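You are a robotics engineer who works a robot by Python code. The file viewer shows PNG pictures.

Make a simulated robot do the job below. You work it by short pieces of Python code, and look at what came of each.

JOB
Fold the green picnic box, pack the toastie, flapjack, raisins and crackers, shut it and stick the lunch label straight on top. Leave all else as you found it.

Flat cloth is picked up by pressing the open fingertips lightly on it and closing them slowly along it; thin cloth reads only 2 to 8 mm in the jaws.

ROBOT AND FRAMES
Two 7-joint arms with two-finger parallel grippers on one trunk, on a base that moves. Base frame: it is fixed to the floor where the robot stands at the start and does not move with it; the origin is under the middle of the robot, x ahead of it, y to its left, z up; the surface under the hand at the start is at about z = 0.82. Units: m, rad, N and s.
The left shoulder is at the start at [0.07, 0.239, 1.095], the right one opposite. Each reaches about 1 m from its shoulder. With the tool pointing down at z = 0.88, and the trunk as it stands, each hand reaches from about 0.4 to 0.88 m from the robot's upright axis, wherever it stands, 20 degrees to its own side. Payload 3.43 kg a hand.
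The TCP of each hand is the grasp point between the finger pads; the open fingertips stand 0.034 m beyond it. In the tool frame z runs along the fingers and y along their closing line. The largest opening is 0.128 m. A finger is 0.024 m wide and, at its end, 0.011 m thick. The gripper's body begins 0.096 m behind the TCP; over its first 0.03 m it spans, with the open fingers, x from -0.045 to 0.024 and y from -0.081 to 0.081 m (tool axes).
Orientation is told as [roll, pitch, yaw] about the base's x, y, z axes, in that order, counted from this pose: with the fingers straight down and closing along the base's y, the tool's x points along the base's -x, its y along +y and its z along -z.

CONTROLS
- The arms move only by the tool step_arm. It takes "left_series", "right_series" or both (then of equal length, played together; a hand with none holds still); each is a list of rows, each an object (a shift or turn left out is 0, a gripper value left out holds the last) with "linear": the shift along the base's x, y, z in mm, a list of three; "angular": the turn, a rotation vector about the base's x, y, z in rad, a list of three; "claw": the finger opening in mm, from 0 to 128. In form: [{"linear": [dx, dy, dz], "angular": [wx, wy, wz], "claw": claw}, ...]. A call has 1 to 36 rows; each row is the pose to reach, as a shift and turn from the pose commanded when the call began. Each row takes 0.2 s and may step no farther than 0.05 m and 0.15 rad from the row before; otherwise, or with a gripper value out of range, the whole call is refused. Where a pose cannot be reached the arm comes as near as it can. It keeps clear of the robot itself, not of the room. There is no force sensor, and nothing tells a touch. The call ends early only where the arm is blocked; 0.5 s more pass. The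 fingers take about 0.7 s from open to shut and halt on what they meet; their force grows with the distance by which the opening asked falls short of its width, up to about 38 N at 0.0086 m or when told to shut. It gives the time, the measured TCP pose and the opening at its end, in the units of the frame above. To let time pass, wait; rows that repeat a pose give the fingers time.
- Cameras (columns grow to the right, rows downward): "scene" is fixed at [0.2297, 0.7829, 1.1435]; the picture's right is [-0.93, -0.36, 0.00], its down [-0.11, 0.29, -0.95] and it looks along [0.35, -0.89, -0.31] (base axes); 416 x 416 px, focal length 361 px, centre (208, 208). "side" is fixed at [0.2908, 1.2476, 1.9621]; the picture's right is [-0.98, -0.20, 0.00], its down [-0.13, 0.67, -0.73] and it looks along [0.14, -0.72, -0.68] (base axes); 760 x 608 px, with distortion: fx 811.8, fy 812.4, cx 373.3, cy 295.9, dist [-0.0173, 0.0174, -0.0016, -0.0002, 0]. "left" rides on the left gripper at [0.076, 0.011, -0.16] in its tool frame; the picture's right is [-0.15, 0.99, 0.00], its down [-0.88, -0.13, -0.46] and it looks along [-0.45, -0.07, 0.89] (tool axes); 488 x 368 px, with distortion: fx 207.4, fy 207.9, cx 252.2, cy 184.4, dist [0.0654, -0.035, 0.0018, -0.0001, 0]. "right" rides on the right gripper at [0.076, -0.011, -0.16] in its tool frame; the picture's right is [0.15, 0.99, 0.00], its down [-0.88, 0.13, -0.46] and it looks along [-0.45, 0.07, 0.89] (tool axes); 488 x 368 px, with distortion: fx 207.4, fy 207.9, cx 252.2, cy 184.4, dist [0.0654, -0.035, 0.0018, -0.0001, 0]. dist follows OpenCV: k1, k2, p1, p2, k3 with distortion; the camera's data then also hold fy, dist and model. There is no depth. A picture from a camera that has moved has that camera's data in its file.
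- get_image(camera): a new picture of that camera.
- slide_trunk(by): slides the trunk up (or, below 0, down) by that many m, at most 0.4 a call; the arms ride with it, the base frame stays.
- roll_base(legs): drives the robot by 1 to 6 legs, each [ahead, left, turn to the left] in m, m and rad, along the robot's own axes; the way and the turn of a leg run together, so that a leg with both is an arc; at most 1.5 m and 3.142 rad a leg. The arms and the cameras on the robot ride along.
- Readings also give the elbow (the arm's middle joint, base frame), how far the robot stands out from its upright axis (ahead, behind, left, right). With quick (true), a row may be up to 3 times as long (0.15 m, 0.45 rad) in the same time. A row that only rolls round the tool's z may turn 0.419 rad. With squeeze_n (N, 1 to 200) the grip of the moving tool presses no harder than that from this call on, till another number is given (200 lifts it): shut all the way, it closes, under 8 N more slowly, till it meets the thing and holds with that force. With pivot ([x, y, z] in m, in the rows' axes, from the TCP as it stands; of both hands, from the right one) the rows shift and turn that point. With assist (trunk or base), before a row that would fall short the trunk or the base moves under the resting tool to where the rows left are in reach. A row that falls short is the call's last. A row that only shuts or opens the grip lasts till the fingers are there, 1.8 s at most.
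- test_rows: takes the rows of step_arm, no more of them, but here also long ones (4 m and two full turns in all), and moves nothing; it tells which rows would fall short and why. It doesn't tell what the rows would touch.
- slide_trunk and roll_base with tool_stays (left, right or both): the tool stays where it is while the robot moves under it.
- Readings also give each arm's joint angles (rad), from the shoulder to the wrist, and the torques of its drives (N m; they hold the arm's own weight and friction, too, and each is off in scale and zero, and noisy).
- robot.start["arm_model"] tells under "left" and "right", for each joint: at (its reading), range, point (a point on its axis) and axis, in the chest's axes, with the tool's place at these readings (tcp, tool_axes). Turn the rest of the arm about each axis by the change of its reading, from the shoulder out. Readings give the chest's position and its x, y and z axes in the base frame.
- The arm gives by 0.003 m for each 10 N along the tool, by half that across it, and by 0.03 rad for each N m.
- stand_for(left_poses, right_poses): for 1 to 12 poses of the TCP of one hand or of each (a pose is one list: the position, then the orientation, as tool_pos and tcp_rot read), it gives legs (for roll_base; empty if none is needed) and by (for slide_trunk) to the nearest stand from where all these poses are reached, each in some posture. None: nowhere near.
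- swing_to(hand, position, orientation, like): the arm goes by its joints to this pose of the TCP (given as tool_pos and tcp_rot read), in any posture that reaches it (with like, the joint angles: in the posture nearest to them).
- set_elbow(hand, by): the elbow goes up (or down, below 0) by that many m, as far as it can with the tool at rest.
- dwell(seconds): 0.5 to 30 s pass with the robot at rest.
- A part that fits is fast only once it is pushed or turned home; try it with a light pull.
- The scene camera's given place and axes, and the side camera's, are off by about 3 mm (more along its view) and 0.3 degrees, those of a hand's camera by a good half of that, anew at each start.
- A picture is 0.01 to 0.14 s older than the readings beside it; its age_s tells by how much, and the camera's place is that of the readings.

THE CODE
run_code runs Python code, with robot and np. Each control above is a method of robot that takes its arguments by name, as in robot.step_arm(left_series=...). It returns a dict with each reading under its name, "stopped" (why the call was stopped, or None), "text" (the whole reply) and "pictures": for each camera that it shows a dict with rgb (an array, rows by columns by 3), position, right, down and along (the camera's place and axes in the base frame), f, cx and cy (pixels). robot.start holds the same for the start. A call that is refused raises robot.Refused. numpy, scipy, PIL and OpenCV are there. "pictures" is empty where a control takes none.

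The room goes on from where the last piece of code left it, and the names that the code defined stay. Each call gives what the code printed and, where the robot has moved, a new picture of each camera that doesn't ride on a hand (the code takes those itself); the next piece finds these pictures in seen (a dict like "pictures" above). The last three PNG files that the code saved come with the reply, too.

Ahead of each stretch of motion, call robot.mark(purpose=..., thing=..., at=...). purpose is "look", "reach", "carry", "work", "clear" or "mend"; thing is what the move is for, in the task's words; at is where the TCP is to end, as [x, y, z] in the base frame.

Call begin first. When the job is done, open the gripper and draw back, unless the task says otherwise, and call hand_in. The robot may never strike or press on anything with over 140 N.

Request:
begin()

```text
The code runs in /workdir/runs/start0.
clock: 0.0
left_tool_pos: [0.6978, 0.1348, 1.1186]
left_tcp_rot: [0.001, 0.002, 0.003]
left_opening: 0.128
left_joint angles: [1.834, 0.318, -1.276, 1.124, 1.642, -2.012, 0.86]
left_joint torques: [34.22, -2.09, 6.86, -1.08, -0.08, -0.78, -0.08]
left_elbow: [0.4722, 0.3432, 1.2103]
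right_tool_pos: [0.6157, -0.3757, 1.0279]
right_tcp_rot: [-0.001, 0.001, 0.0]
right_opening: 0.1281
right_joint angles: [1.602, -0.394, 1.138, 1.6, -1.613, -2.012, -1.222]
right_joint torques: [36.9, 2.9, -6.18, -2.04, 0.06, 0.07, 0.3]
right_elbow: [0.4746, -0.1063, 1.1239]
trunk travel left (down, up): [-0.575, 0.365]
robot x, y, heading: [0.0002, 0.0004, -0.0]
stands out: [0.756, 0.299, 0.429, 0.457]
chest position: [0.0052, 0.0005, 1.0963]
chest axes: [[1.0, 0.0, -0.005], [0.0, 1.0, -0.0003], [0.005, 0.0003, 1.0]]
at 0 s; pictures: scene, side
```

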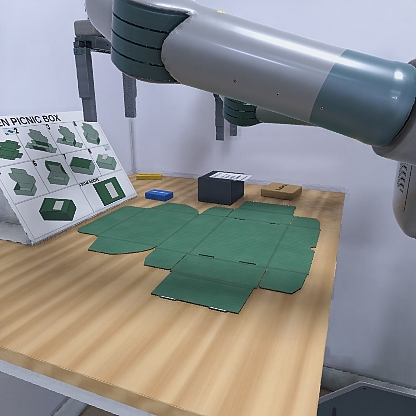

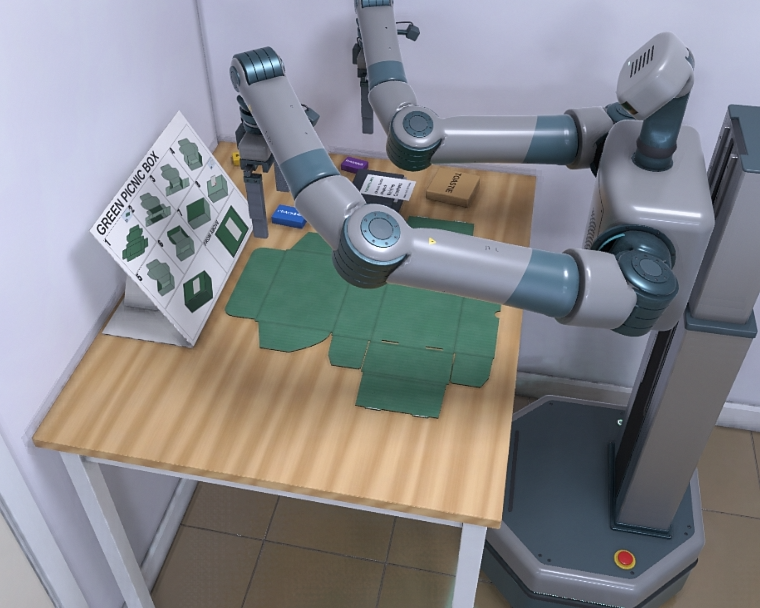

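```python
from PIL import Image
import cv2, json
print(robot.start.keys())
print(robot.start['arm_model'])
P={}
for c in ['scene','side','left','right']:
    r=robot.get_image(camera=c)
    p=r['pictures'][c]; P[c]=p
    print(c,{k:v for k,v in p.items() if k!='rgb'})
def save(name,img,s=1):
    im=Image.fromarray(np.asarray(img).astype(np.uint8))
    if s!=1: im=im.resize((int(im.width*s),int(im.height*s)),Image.LANCZOS)
    im.save(name)
save('l.png',P['left']['rgb'],2.5)
save('r.png',P['right']['rgb'],2.5)
save('s.png',P['side']['rgb'][90:360,70:280],4)
```

```text
dict_keys(['stopped', 'text', 'clock', 'left_tool_pos', 'left_tcp_rot', 'left_opening', 'left_joint angles', 'left_joint torques', 'left_elbow', 'right_tool_pos', 'right_tcp_rot', 'right_opening', 'right_joint angles', 'right_joint torques', 'right_elbow', 'trunk travel left (down, up)', 'robot x, y, heading', 'stands out', 'chest position', 'chest axes', 'pictures', 'arm_model'])
{'left': {'at': [1.83382, 0.31852, -1.27601, 1.12486, 1.64288, -2.01289, 0.86062], 'range': [[-1.15192, 2.96706], [-0.40143, 2.56563], [-2.56563, 2.56563], [0.03491, 2.51327], [-2.86234, 2.86234], [-2.00713, 2.00713], [-3.00197, 3.00197]], 'point': [[0.0645, 0.163, 0.0007], [0.0645, 0.2392, 0.0008], [0.1822, 0.2794, 0.0331], [0.4638, 0.3436, 0.1202], [0.5509, 0.2919, 0.1692], [0.6851, 0.1351, 0.2682], [0.6856, 0.1351, 0.2132]], 'axis': [[0.0, -1.0, -0.0003], [-0.2648, -0.0002, 0.9643], [-0.9158, -0.3131, -0.2515], [0.3411, -0.2757, -0.8987], [-0.5863, 0.6849, -0.4326], [-0.7575, -0.6528, -0.007], [-0.0088, -0.0006, 1.0]], 'slides': [False, False, False, False, False, False, False], 'tcp': [0.6872, 0.1352, 0.0322], 'tool_axes': [[-1.0, -0.0011, -0.0088], [-0.0011, 1.0, 0.0005], [0.0088, 0.0006, -1.0]]}, 'right': {'at': [1.60291, -0.3941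, 1.13883, 1.59994, -1.61303, -2.01236, -1.22103], 'range': [[-1.15192, 2.96706], [-0.40143, 2.56563], [-2.56563, 2.56563], [0.03491, 2.51327], [-2.86234, 2.86234], [-2.00713, 2.00713], [-3.00197, 3.00197]], 'point': [[0.0645, -0.1636, 0.0006], [0.0645, -0.2397, 0.0006], [0.1831, -0.1904, 0.005], [0.4707, -0.1026, 0.0294], [0.534, -0.1824, 0.0773], [0.6041, -0.3768, 0.1757], [0.6046, -0.3768, 0.1207]], 'axis': [[0.0, -1.0, -0.0003], [0.0371, 0.0003, -0.9993], [0.9227, 0.384, 0.0344], [0.1944, -0.3864, -0.9016], [0.3059, -0.8495, 0.43], [-0.9394, -0.3427, -0.0087], [0.0092, 0.0004, -1.0]], 'slides': [False, False, False, False, False, False, False], 'tcp': [0.6062, -0.3767, -0.0603], 'tool_axes': [[-1.0, 0.0, -0.0092], [-0.0001, 1.0, 0.0004], [0.0092, 0.0004, -1.0]]}}
scene {'position': array([0.2297, 0.7829, 1.1435]), 'right': array([-0.9316, -0.3635,  0.    ]), 'down': array([-0.1131,  0.2898, -0.9504]), 'along': array([ 0.3455, -0.8854, -0.3111]), 'f': 361.3, 'cx': 208.0, 'cy': 208.0, 'age_s': 0.027}
side {'position': array([0.2908, 1.2476, 1.9621]), 'right': array([-0.9808, -0.1951,  0.    ]), 'down': array([-0.1325,  0.6658, -0.7343]), 'along': array([ 0.1433, -0.7202, -0.6788]), 'f': 811.8, 'cx': 373.3, 'cy': 295.9, 'fy': 812.4, 'dist': array([-0.0173,  0.0174, -0.0016, -0.0002,  0.    ]), 'model': 'radial', 'age_s': 0.02}
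left {'position': array([0.6231, 0.1473, 1.2791]), 'right': array([1.440e-01, 9.896e-01, 4.000e-04]), 'down': array([ 0.8812, -0.1285,  0.4548]), 'along': array([ 0.4501, -0.0652, -0.8906]), 'f': 207.4, 'cx': 252.2, 'cy': 184.4, 'fy': 207.9, 'dist': array([ 0.0654, -0.035 ,  0.0018, -0.0001,  0.    ]), 'model': 'radial', 'age_s': 0.043}
right {'position': array([ 0.5416, -0.3891,  1.1865]), 'right': array([-1.459e-01,  9.893e-01,  9.000e-04]), 'down': array([0.8805, 0.1294, 0.4562]), 'along': array([ 0.4512,  0.0673, -0.8899]), 'f': 207.4, 'cx': 252.2, 'cy': 184.4, 'fy': 207.9, 'dist': array([ 0.0654, -0.035 ,  0.0018, -0.0001,  0.    ]), 'model': 'radial', 'age_s': 0.037}
at 0 s; pictures: l.png, r.png, s.png
```

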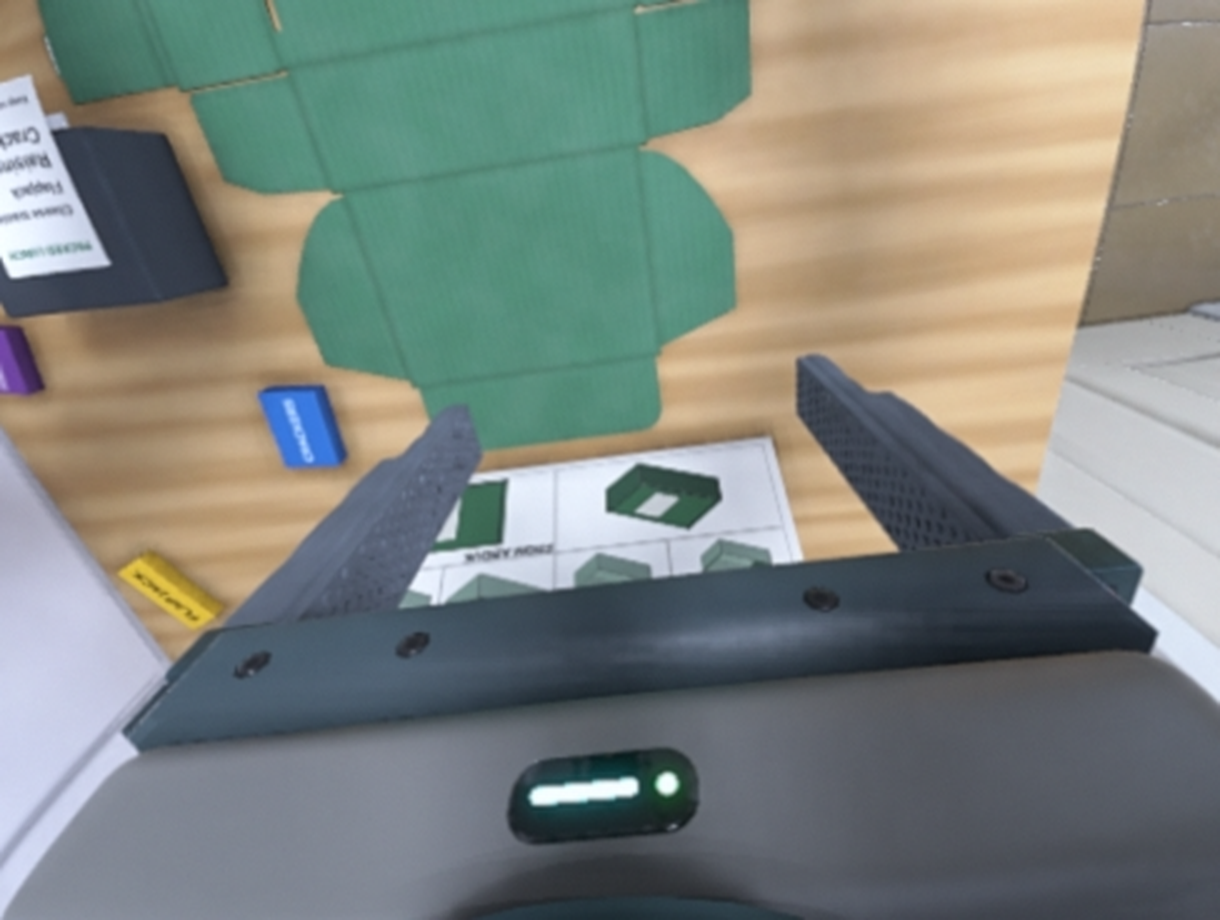

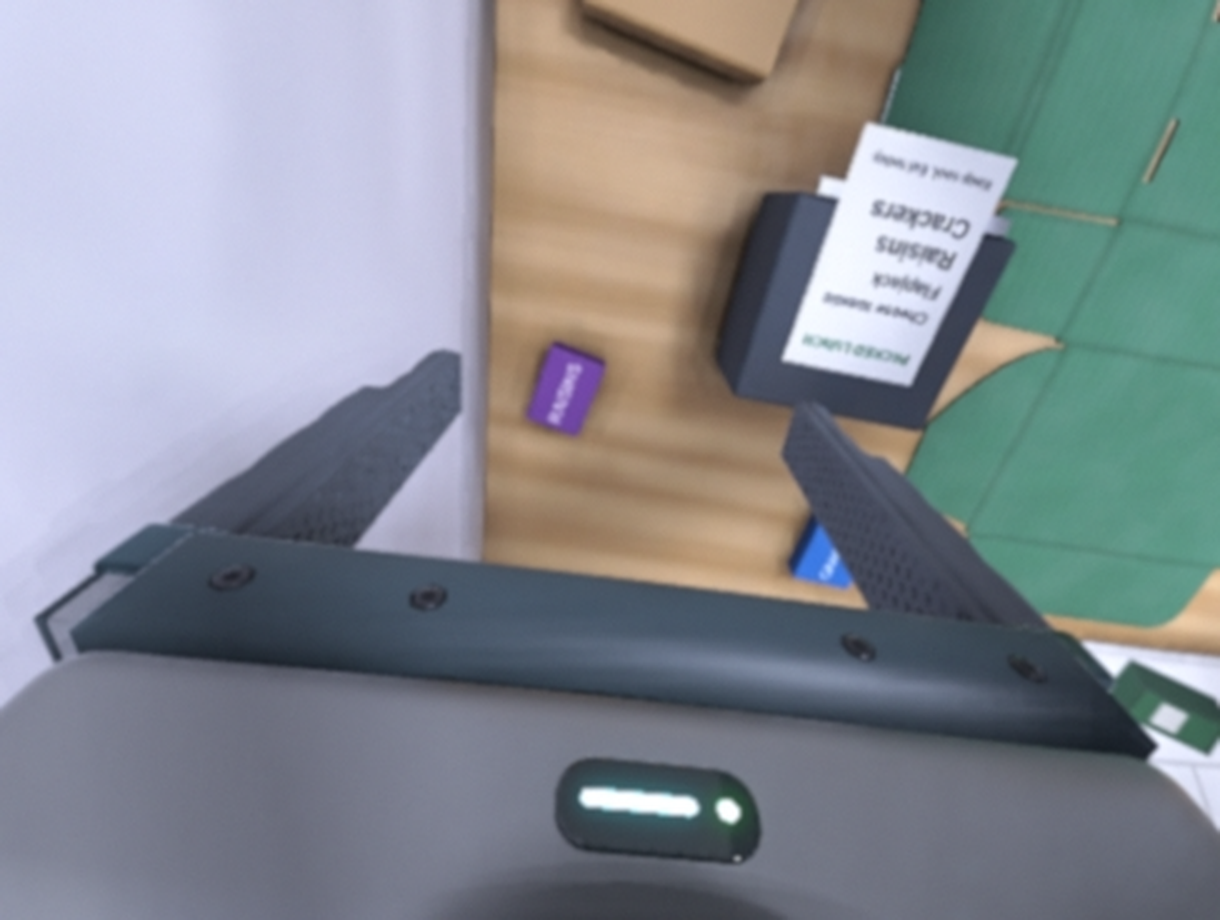

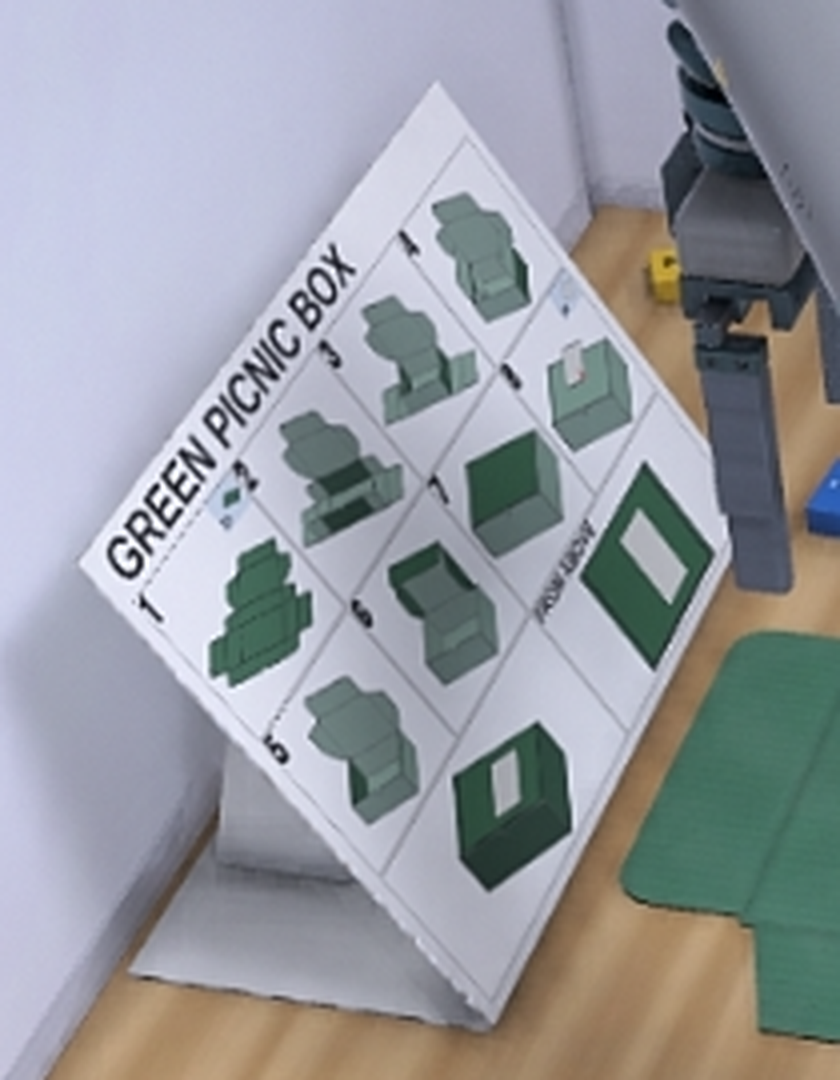

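```python
def camK(p):
    K=np.array([[p['f'],0,p['cx']],[0,p.get('fy',p['f']),p['cy']],[0,0,1.]])
    d=np.array(p.get('dist',np.zeros(5)),float)
    R=np.array([p['right'],p['down'],p['along']],float)
    return K,d,R,np.array(p['position'],float)
def proj(p,X):
    K,d,R,c=camK(p)
    X=np.asarray(X,float); sh=X.shape[:-1]
    Y=(X.reshape(-1,3)-c)@R.T
    z=np.maximum(Y[:,2],1e-6)
    x=Y[:,0]/z;y=Y[:,1]/z
    r2=x*x+y*y
    bad=(Y[:,2]<=1e-3)|(r2>2.6)
    k=1+d[0]*r2+d[1]*r2*r2+d[4]*r2**3
    xd=x*k+2*d[2]*x*y+d[3]*(r2+2*x*x); yd=y*k+d[2]*(r2+2*y*y)+2*d[3]*x*y
    uv=np.stack([K[0,0]*xd+K[0,2],K[1,1]*yd+K[1,2]],1)
    uv[bad]=-1e4
    return uv.reshape(sh+(2,))
def ray(p,uv):
    K,d,R,c=camK(p)
    u=cv2.undistortPointsIter(np.array(uv,float).reshape(-1,1,2),K,d,None,None,(3,50,1e-9)).reshape(-1,2)
    v=np.c_[u,np.ones(len(u))]@R
    v/=np.linalg.norm(v,axis=1)[:,None]
    return c,v
def onz(p,uv,z):
    c,v=ray(p,uv)
    return (c+v*((z-c[2])/v[:,2])[:,None]).squeeze()
def tri(obs):
    A=np.zeros((3,3));b=np.zeros(3);L=[]
    for p,uv in obs:
        c,v=ray(p,uv);v=v[0];M=np.eye(3)-np.outer(v,v);A+=M;b+=M@c;L.append((c,M))
    X=np.linalg.solve(A,b)
    return X,[round(float(np.linalg.norm(M@(X-c)))*1000,1) for c,M in L]
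def ortho(p,z,x0,x1,y0,y1,res=0.001,grid=0.05):
    # up = +x, left = +y
    xs=np.arange(x1,x0,-res);ys=np.arange(y1,y0,-res)
    X,Y=np.meshgrid(xs,ys,indexing='ij')
    uv=proj(p,np.stack([X,Y,np.full_like(X,z)],-1)).astype(np.float32)
    im=cv2.remap(p['rgb'],uv[...,0]-PIX,uv[...,1]-PIX,cv2.INTER_CUBIC).copy()
    if grid:
        for x in np.arange(np.ceil(x0/grid)*grid,x1,grid):
            r=int(round((x1-x)/res)); cv2.putText(im,'%.2f'%x,(2,r-2),0,0.4,(255,0,0),1)
            for y in np.arange(np.ceil(y0/grid)*grid,y1,grid):
                c=int(round((y1-y)/res)); cv2.drawMarker(im,(c,r),(255,0,0),cv2.MARKER_CROSS,6,1)
        for y in np.arange(np.ceil(y0/grid)*grid,y1,grid):
            c=int(round((y1-y)/res)); cv2.putText(im,'%.2f'%y,(c-15,12),0,0.4,(255,0,0),1)
    return im
PIX=0.0
def avg(c,n=6):
    ps=[robot.get_image(camera=c)['pictures'][c] for i in range(n)]
    p=dict(ps[-1]); p['rgb']=np.mean([q['rgb'].astype(float) for q in ps],0).round().astype(np.uint8)
    return p
P0={c:avg(c,4) for c in ['scene','side','left','right']}
save('a.png',ortho(P0['side'],0.82,0.15,1.05,-0.6,0.6))
save('b.png',ortho(P0['scene'],0.82,0.15,1.05,-0.6,0.6))
save('c.png',ortho(P0['left'],0.82,0.15,1.05,-0.6,0.6))
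```

```text
at 0 s; pictures: a.png, b.png, c.png
```

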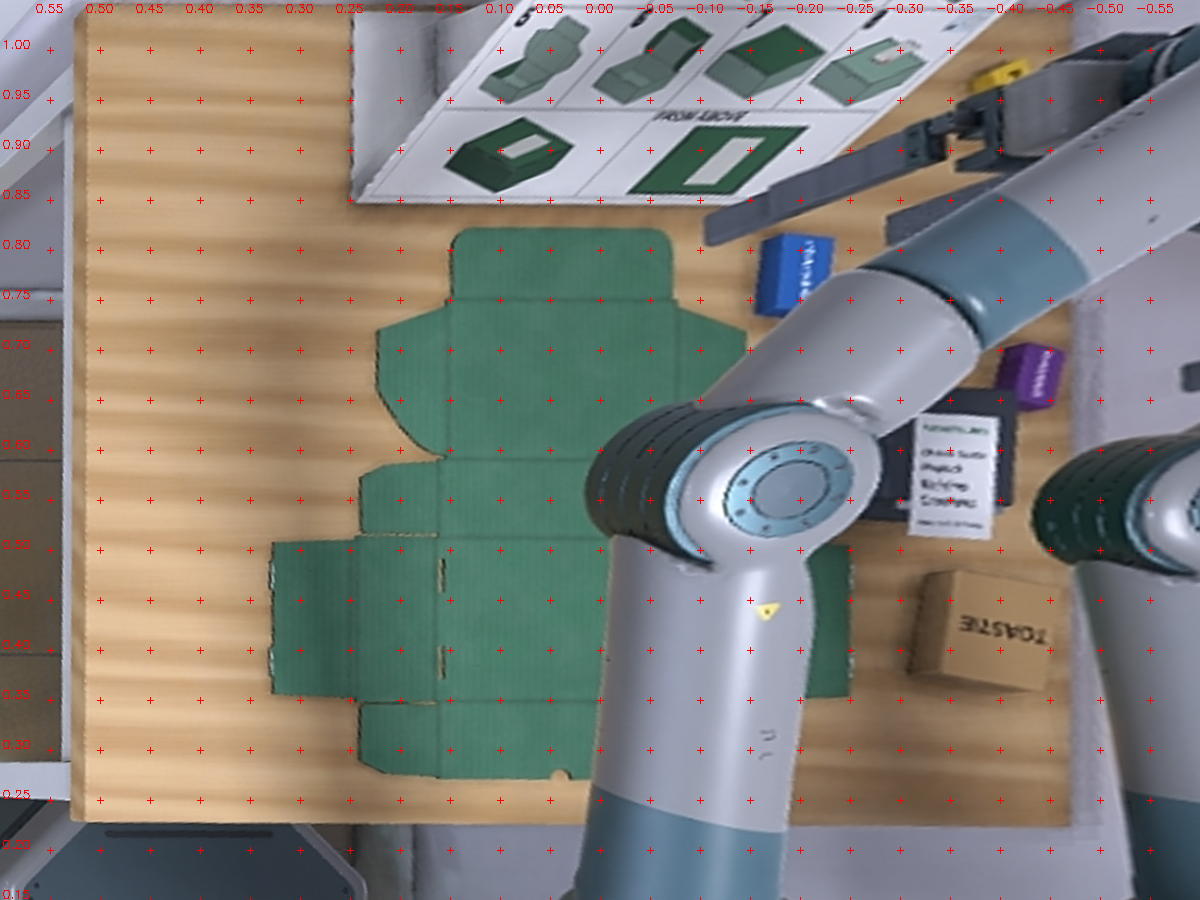

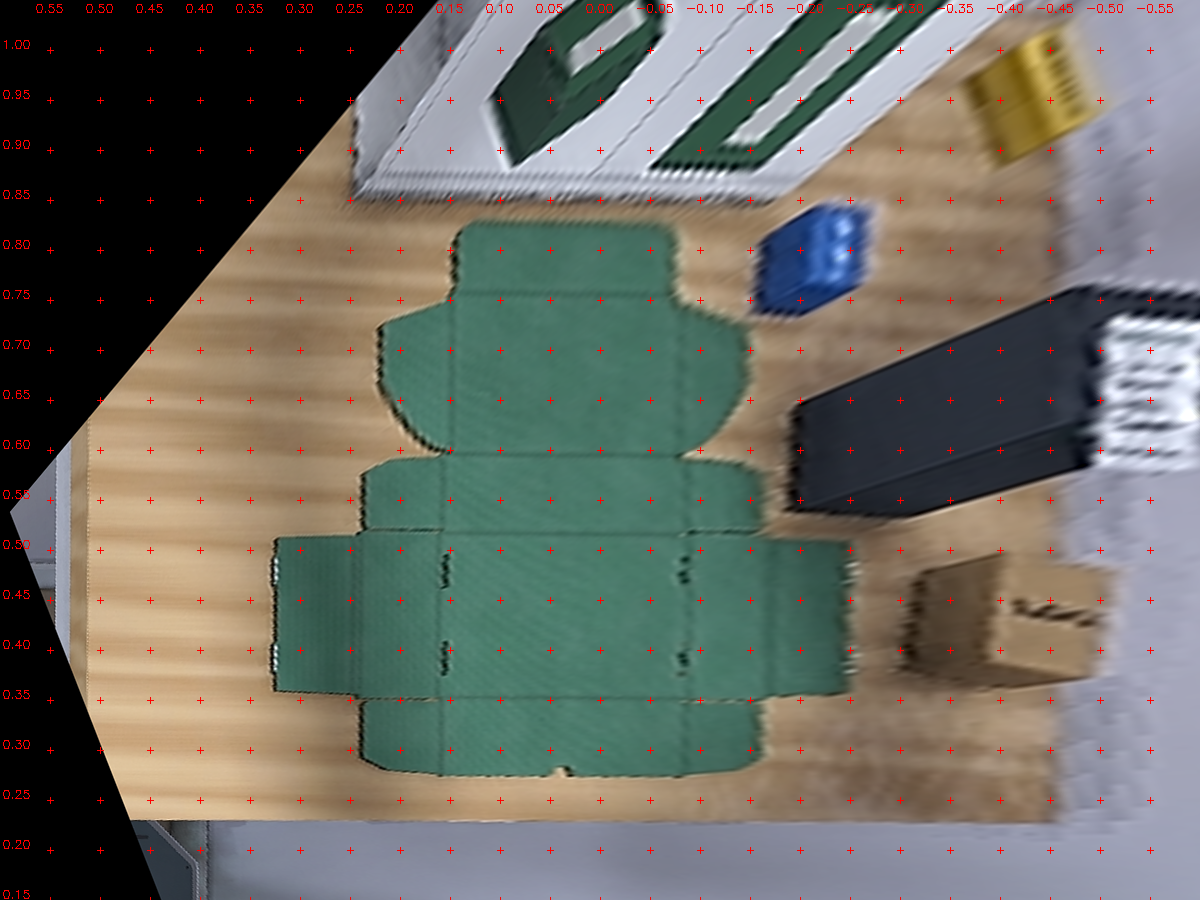

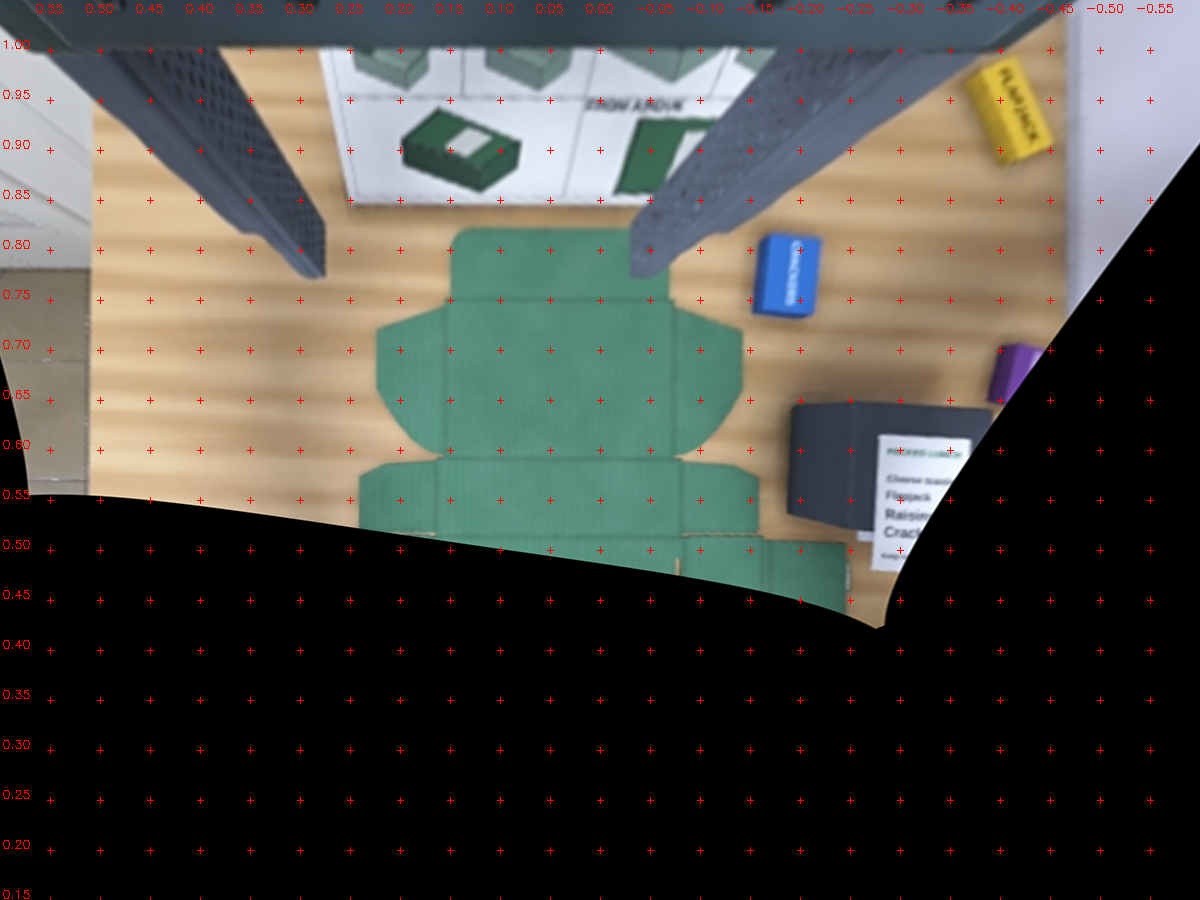

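```python
P0['side']=avg('side',10);P0['scene']=avg('scene',10)
src=np.array([[78,563],[436,82],[745,505],[497,1022]],float)/4+np.array([70,90])-0.375
dst=np.array([[0,0],[1500,0],[1500,1100],[0,1100]],float)
# bottom right corner from table geometry
br=proj(P0['side'],[0.847,-0.16,0.823]);print(br,src)
src[2]=br
H=cv2.getPerspectiveTransform(src.astype(np.float32),dst.astype(np.float32))
save('a.png',cv2.warpPerspective(P0['side']['rgb'],H,(1500,1100),flags=cv2.INTER_LANCZOS4))
save('b.png',P0['scene']['rgb'][100:260,0:150],7)
save('c.png',P0['scene']['rgb'][160:330,60:340],5)
```

```text
[255.50102436 219.95578548] [[ 89.125 230.375]
 [178.625 110.125]
 [255.875 215.875]
 [193.875 345.125]]
at 0 s; pictures: a.png, b.png, c.png
```

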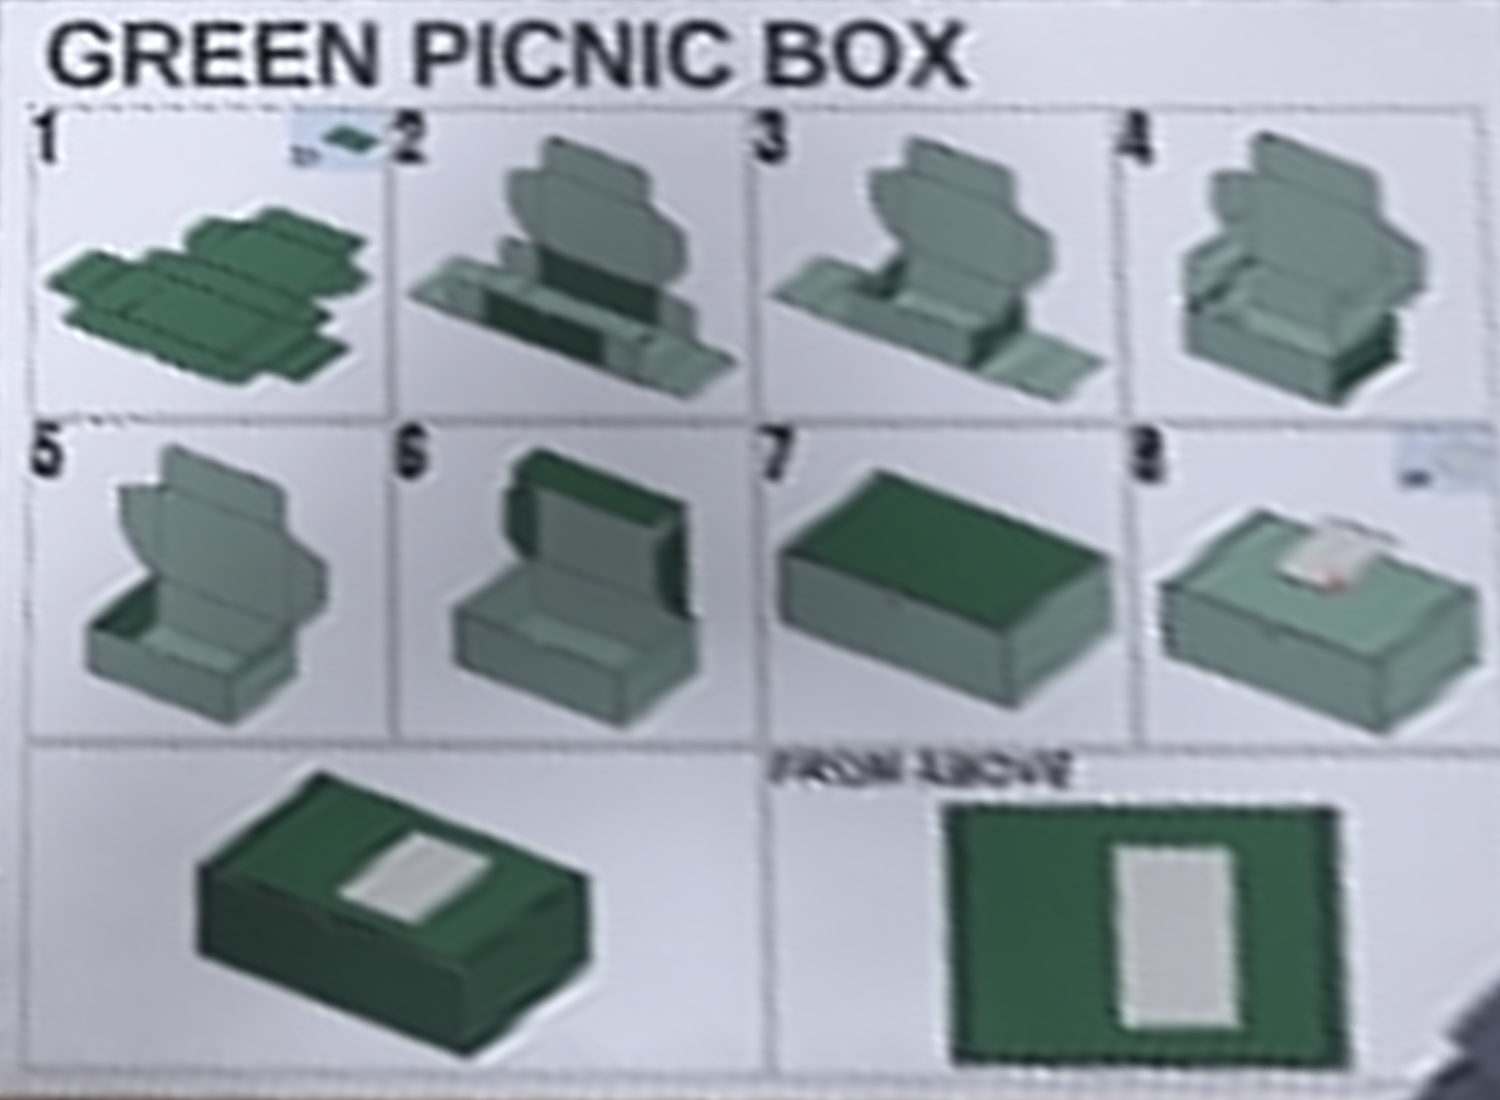

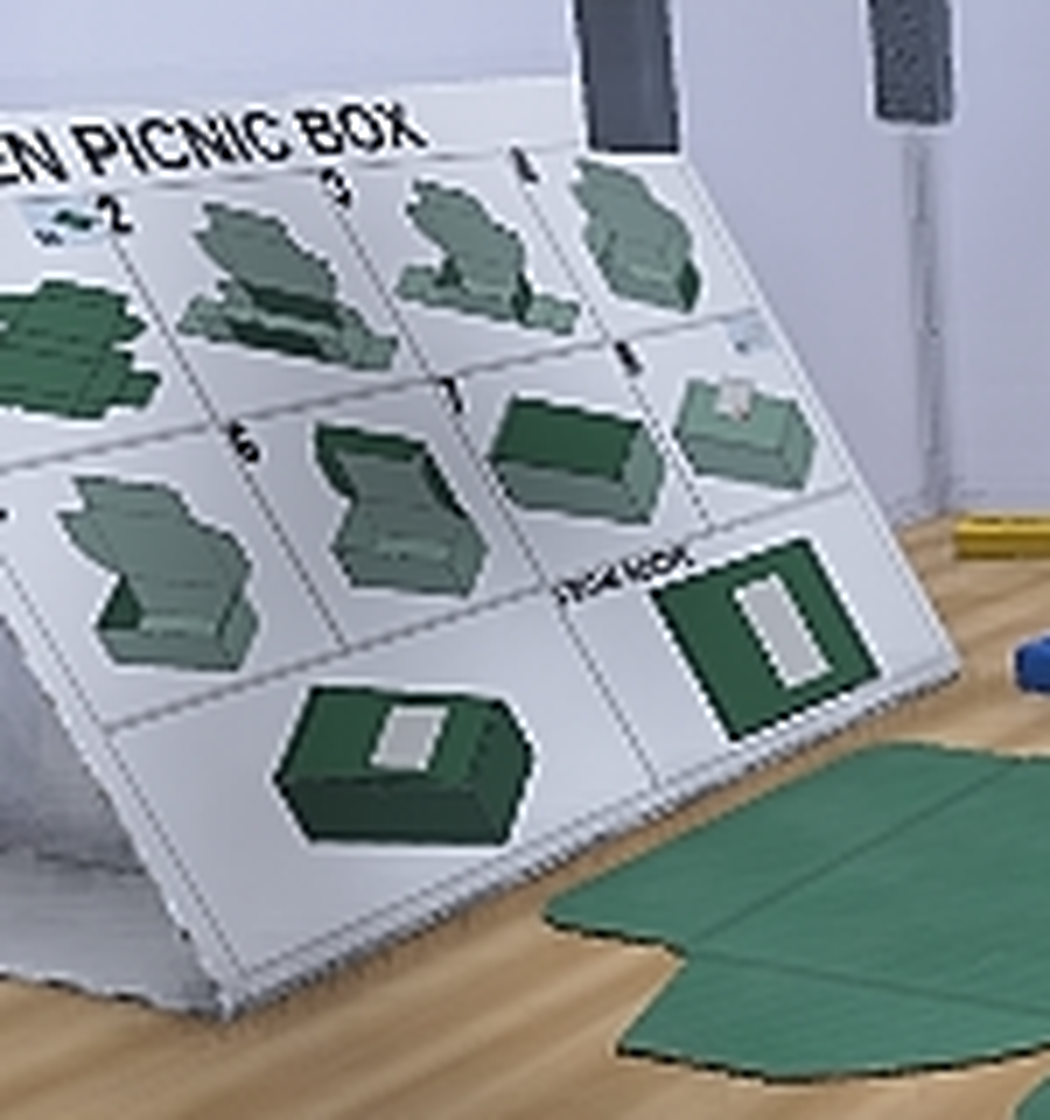

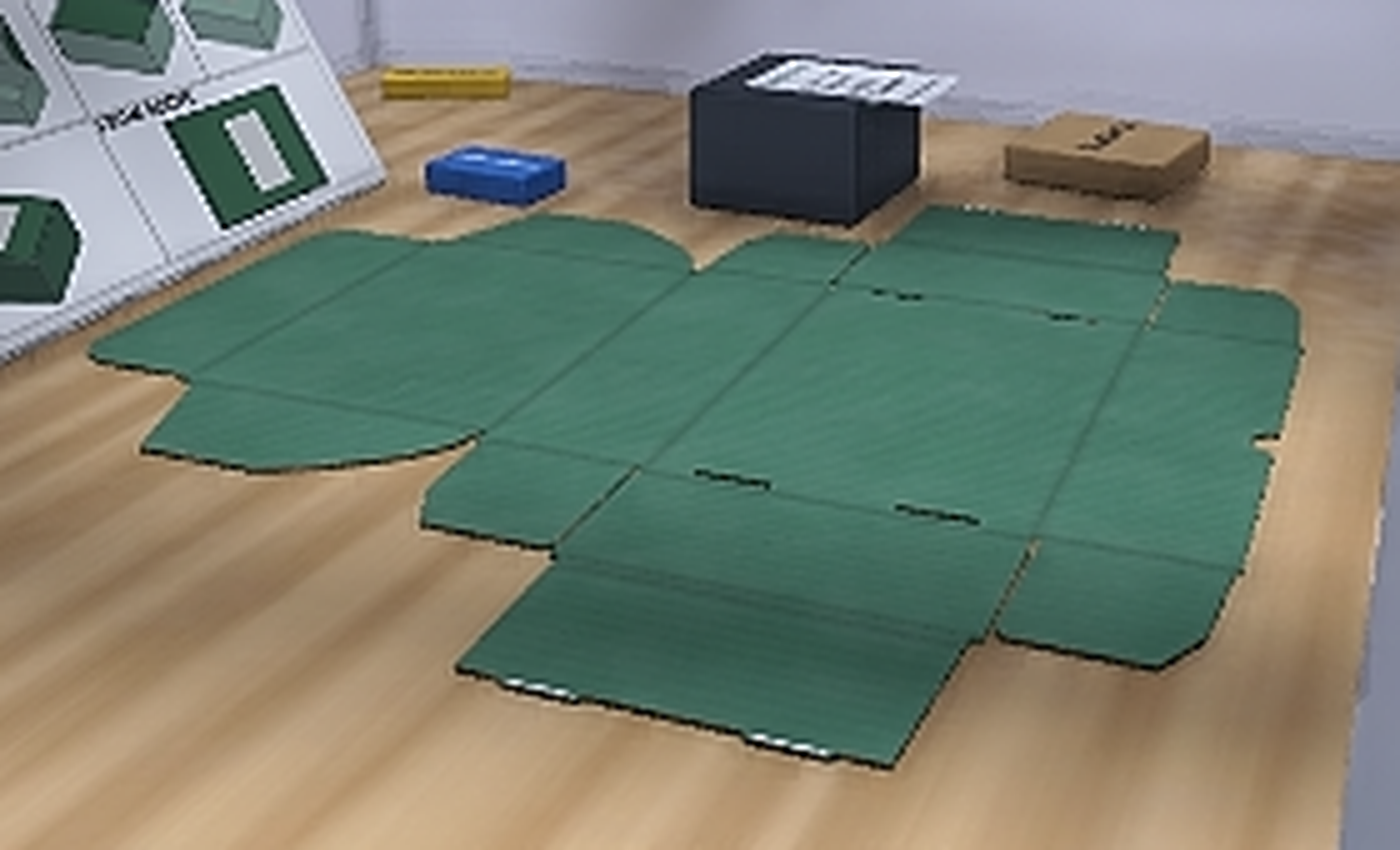

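```python
P0['left']=avg('left',8);P0['right']=avg('right',8)
a=np.hstack([P0['left']['rgb'][130:260,80:210],P0['left']['rgb'][120:250,300:430]])
save('a.png',a,6)
a=np.hstack([P0['scene']['rgb'][0:150,60:170],P0['scene']['rgb'][0:150,190:300]])
save('b.png',a,7)
a=np.hstack([P0['side']['rgb'][40:250,215:335],P0['side']['rgb'][0:210,335:455]])
save('c.png',a,6)
```

```text
at 0 s; pictures: a.png, b.png, c.png
```

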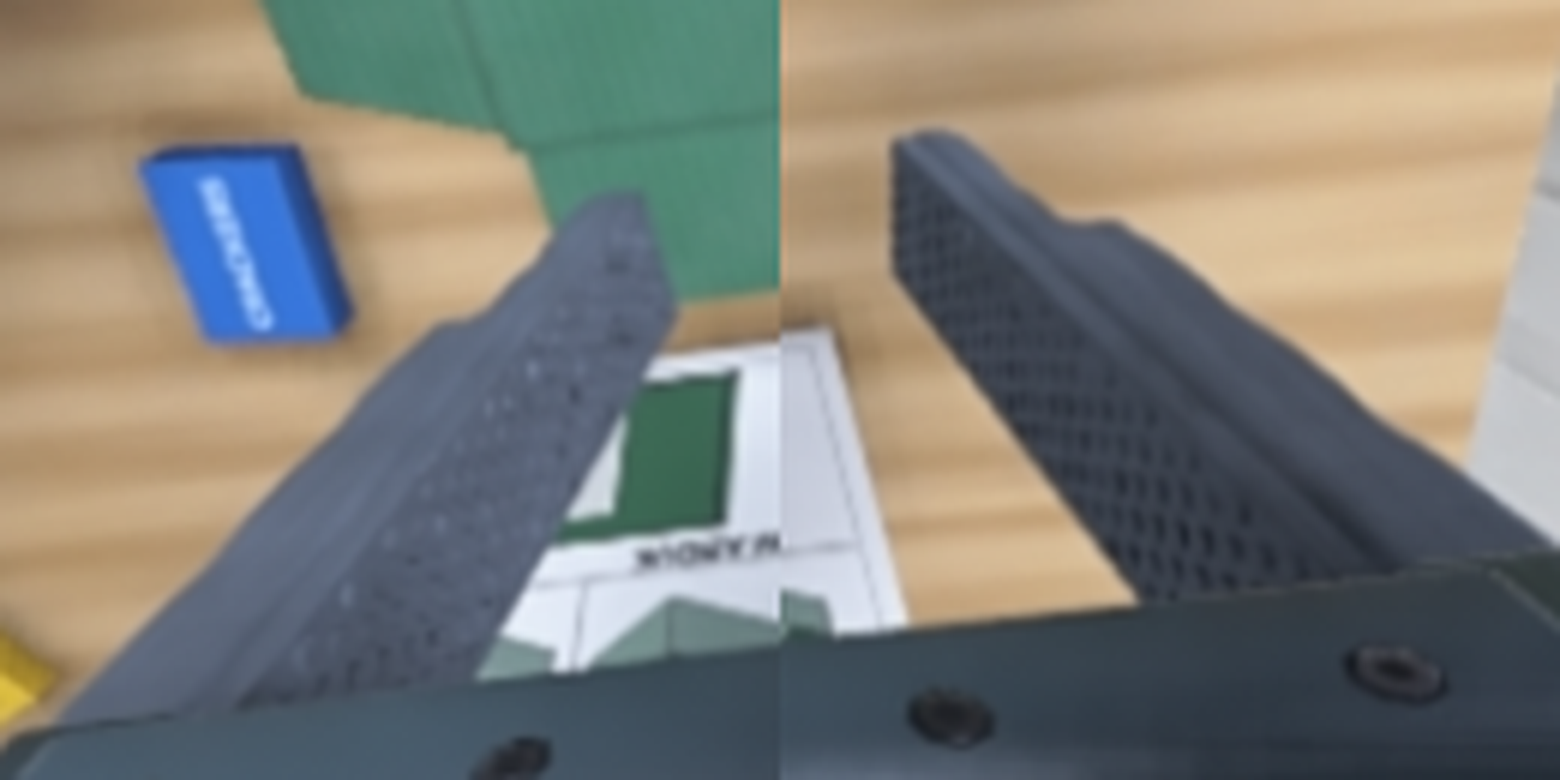

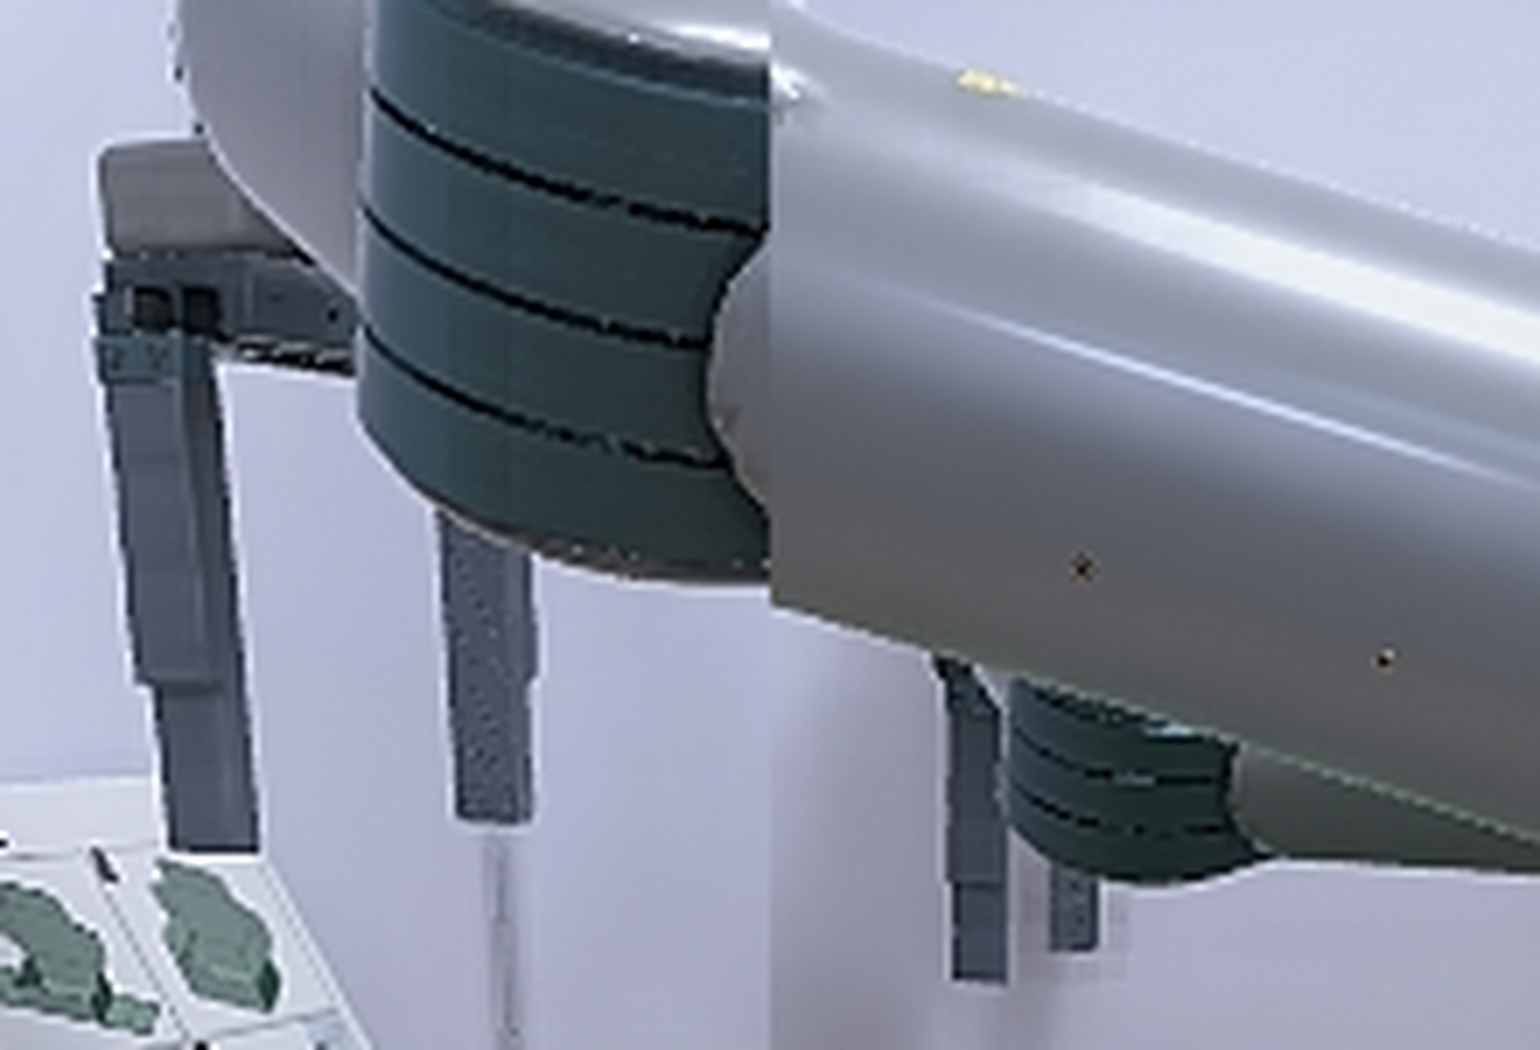

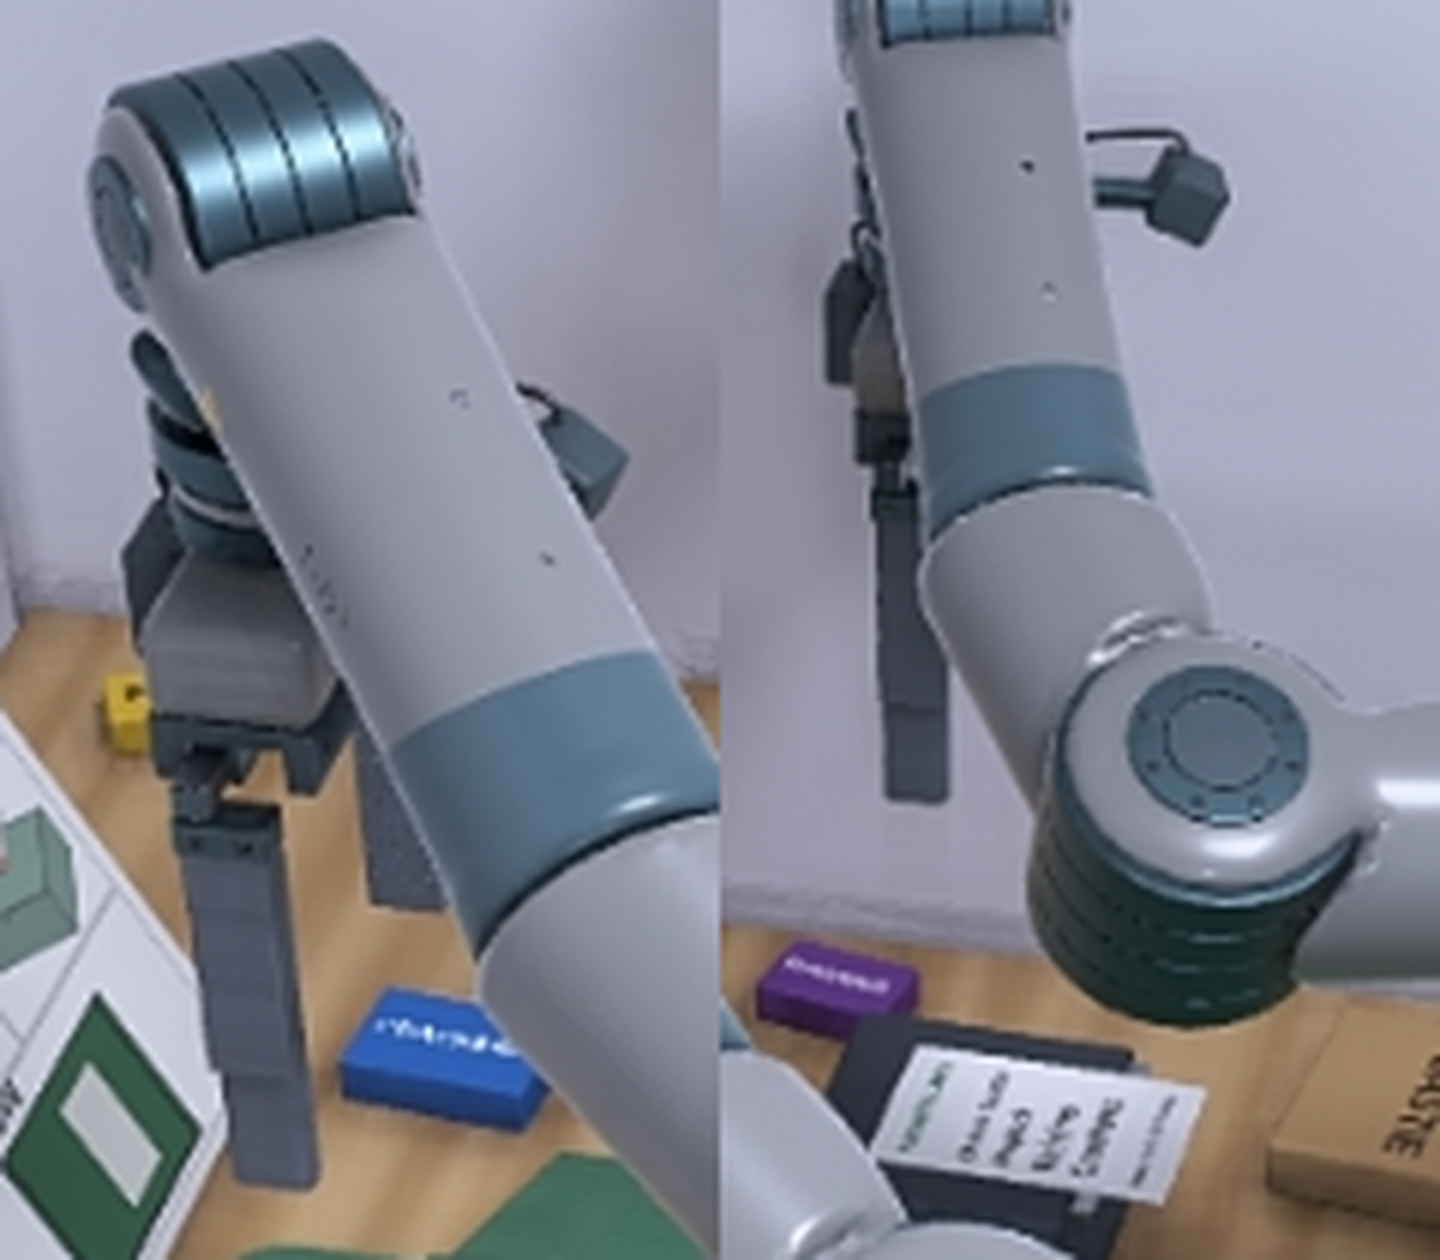

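```python
def enh(im,g=2.0):
    im=im.astype(float); m=cv2.GaussianBlur(im,(0,0),12)
    return np.clip(m+(im-m)*g,0,255).astype(np.uint8)
save('a.png',enh(ortho(P0['side'],0.822,0.25,0.85,-0.02,0.35,0.0004,0.02)))
save('b.png',enh(ortho(P0['left'],0.822,0.45,0.85,-0.27,0.27,0.0004,0.02)))
save('c.png',enh(ortho(P0['right'],0.822,0.35,0.85,-0.3,0.1,0.0004,0.02)))
```

```text
at 0 s; pictures: a.png, b.png, c.png
```

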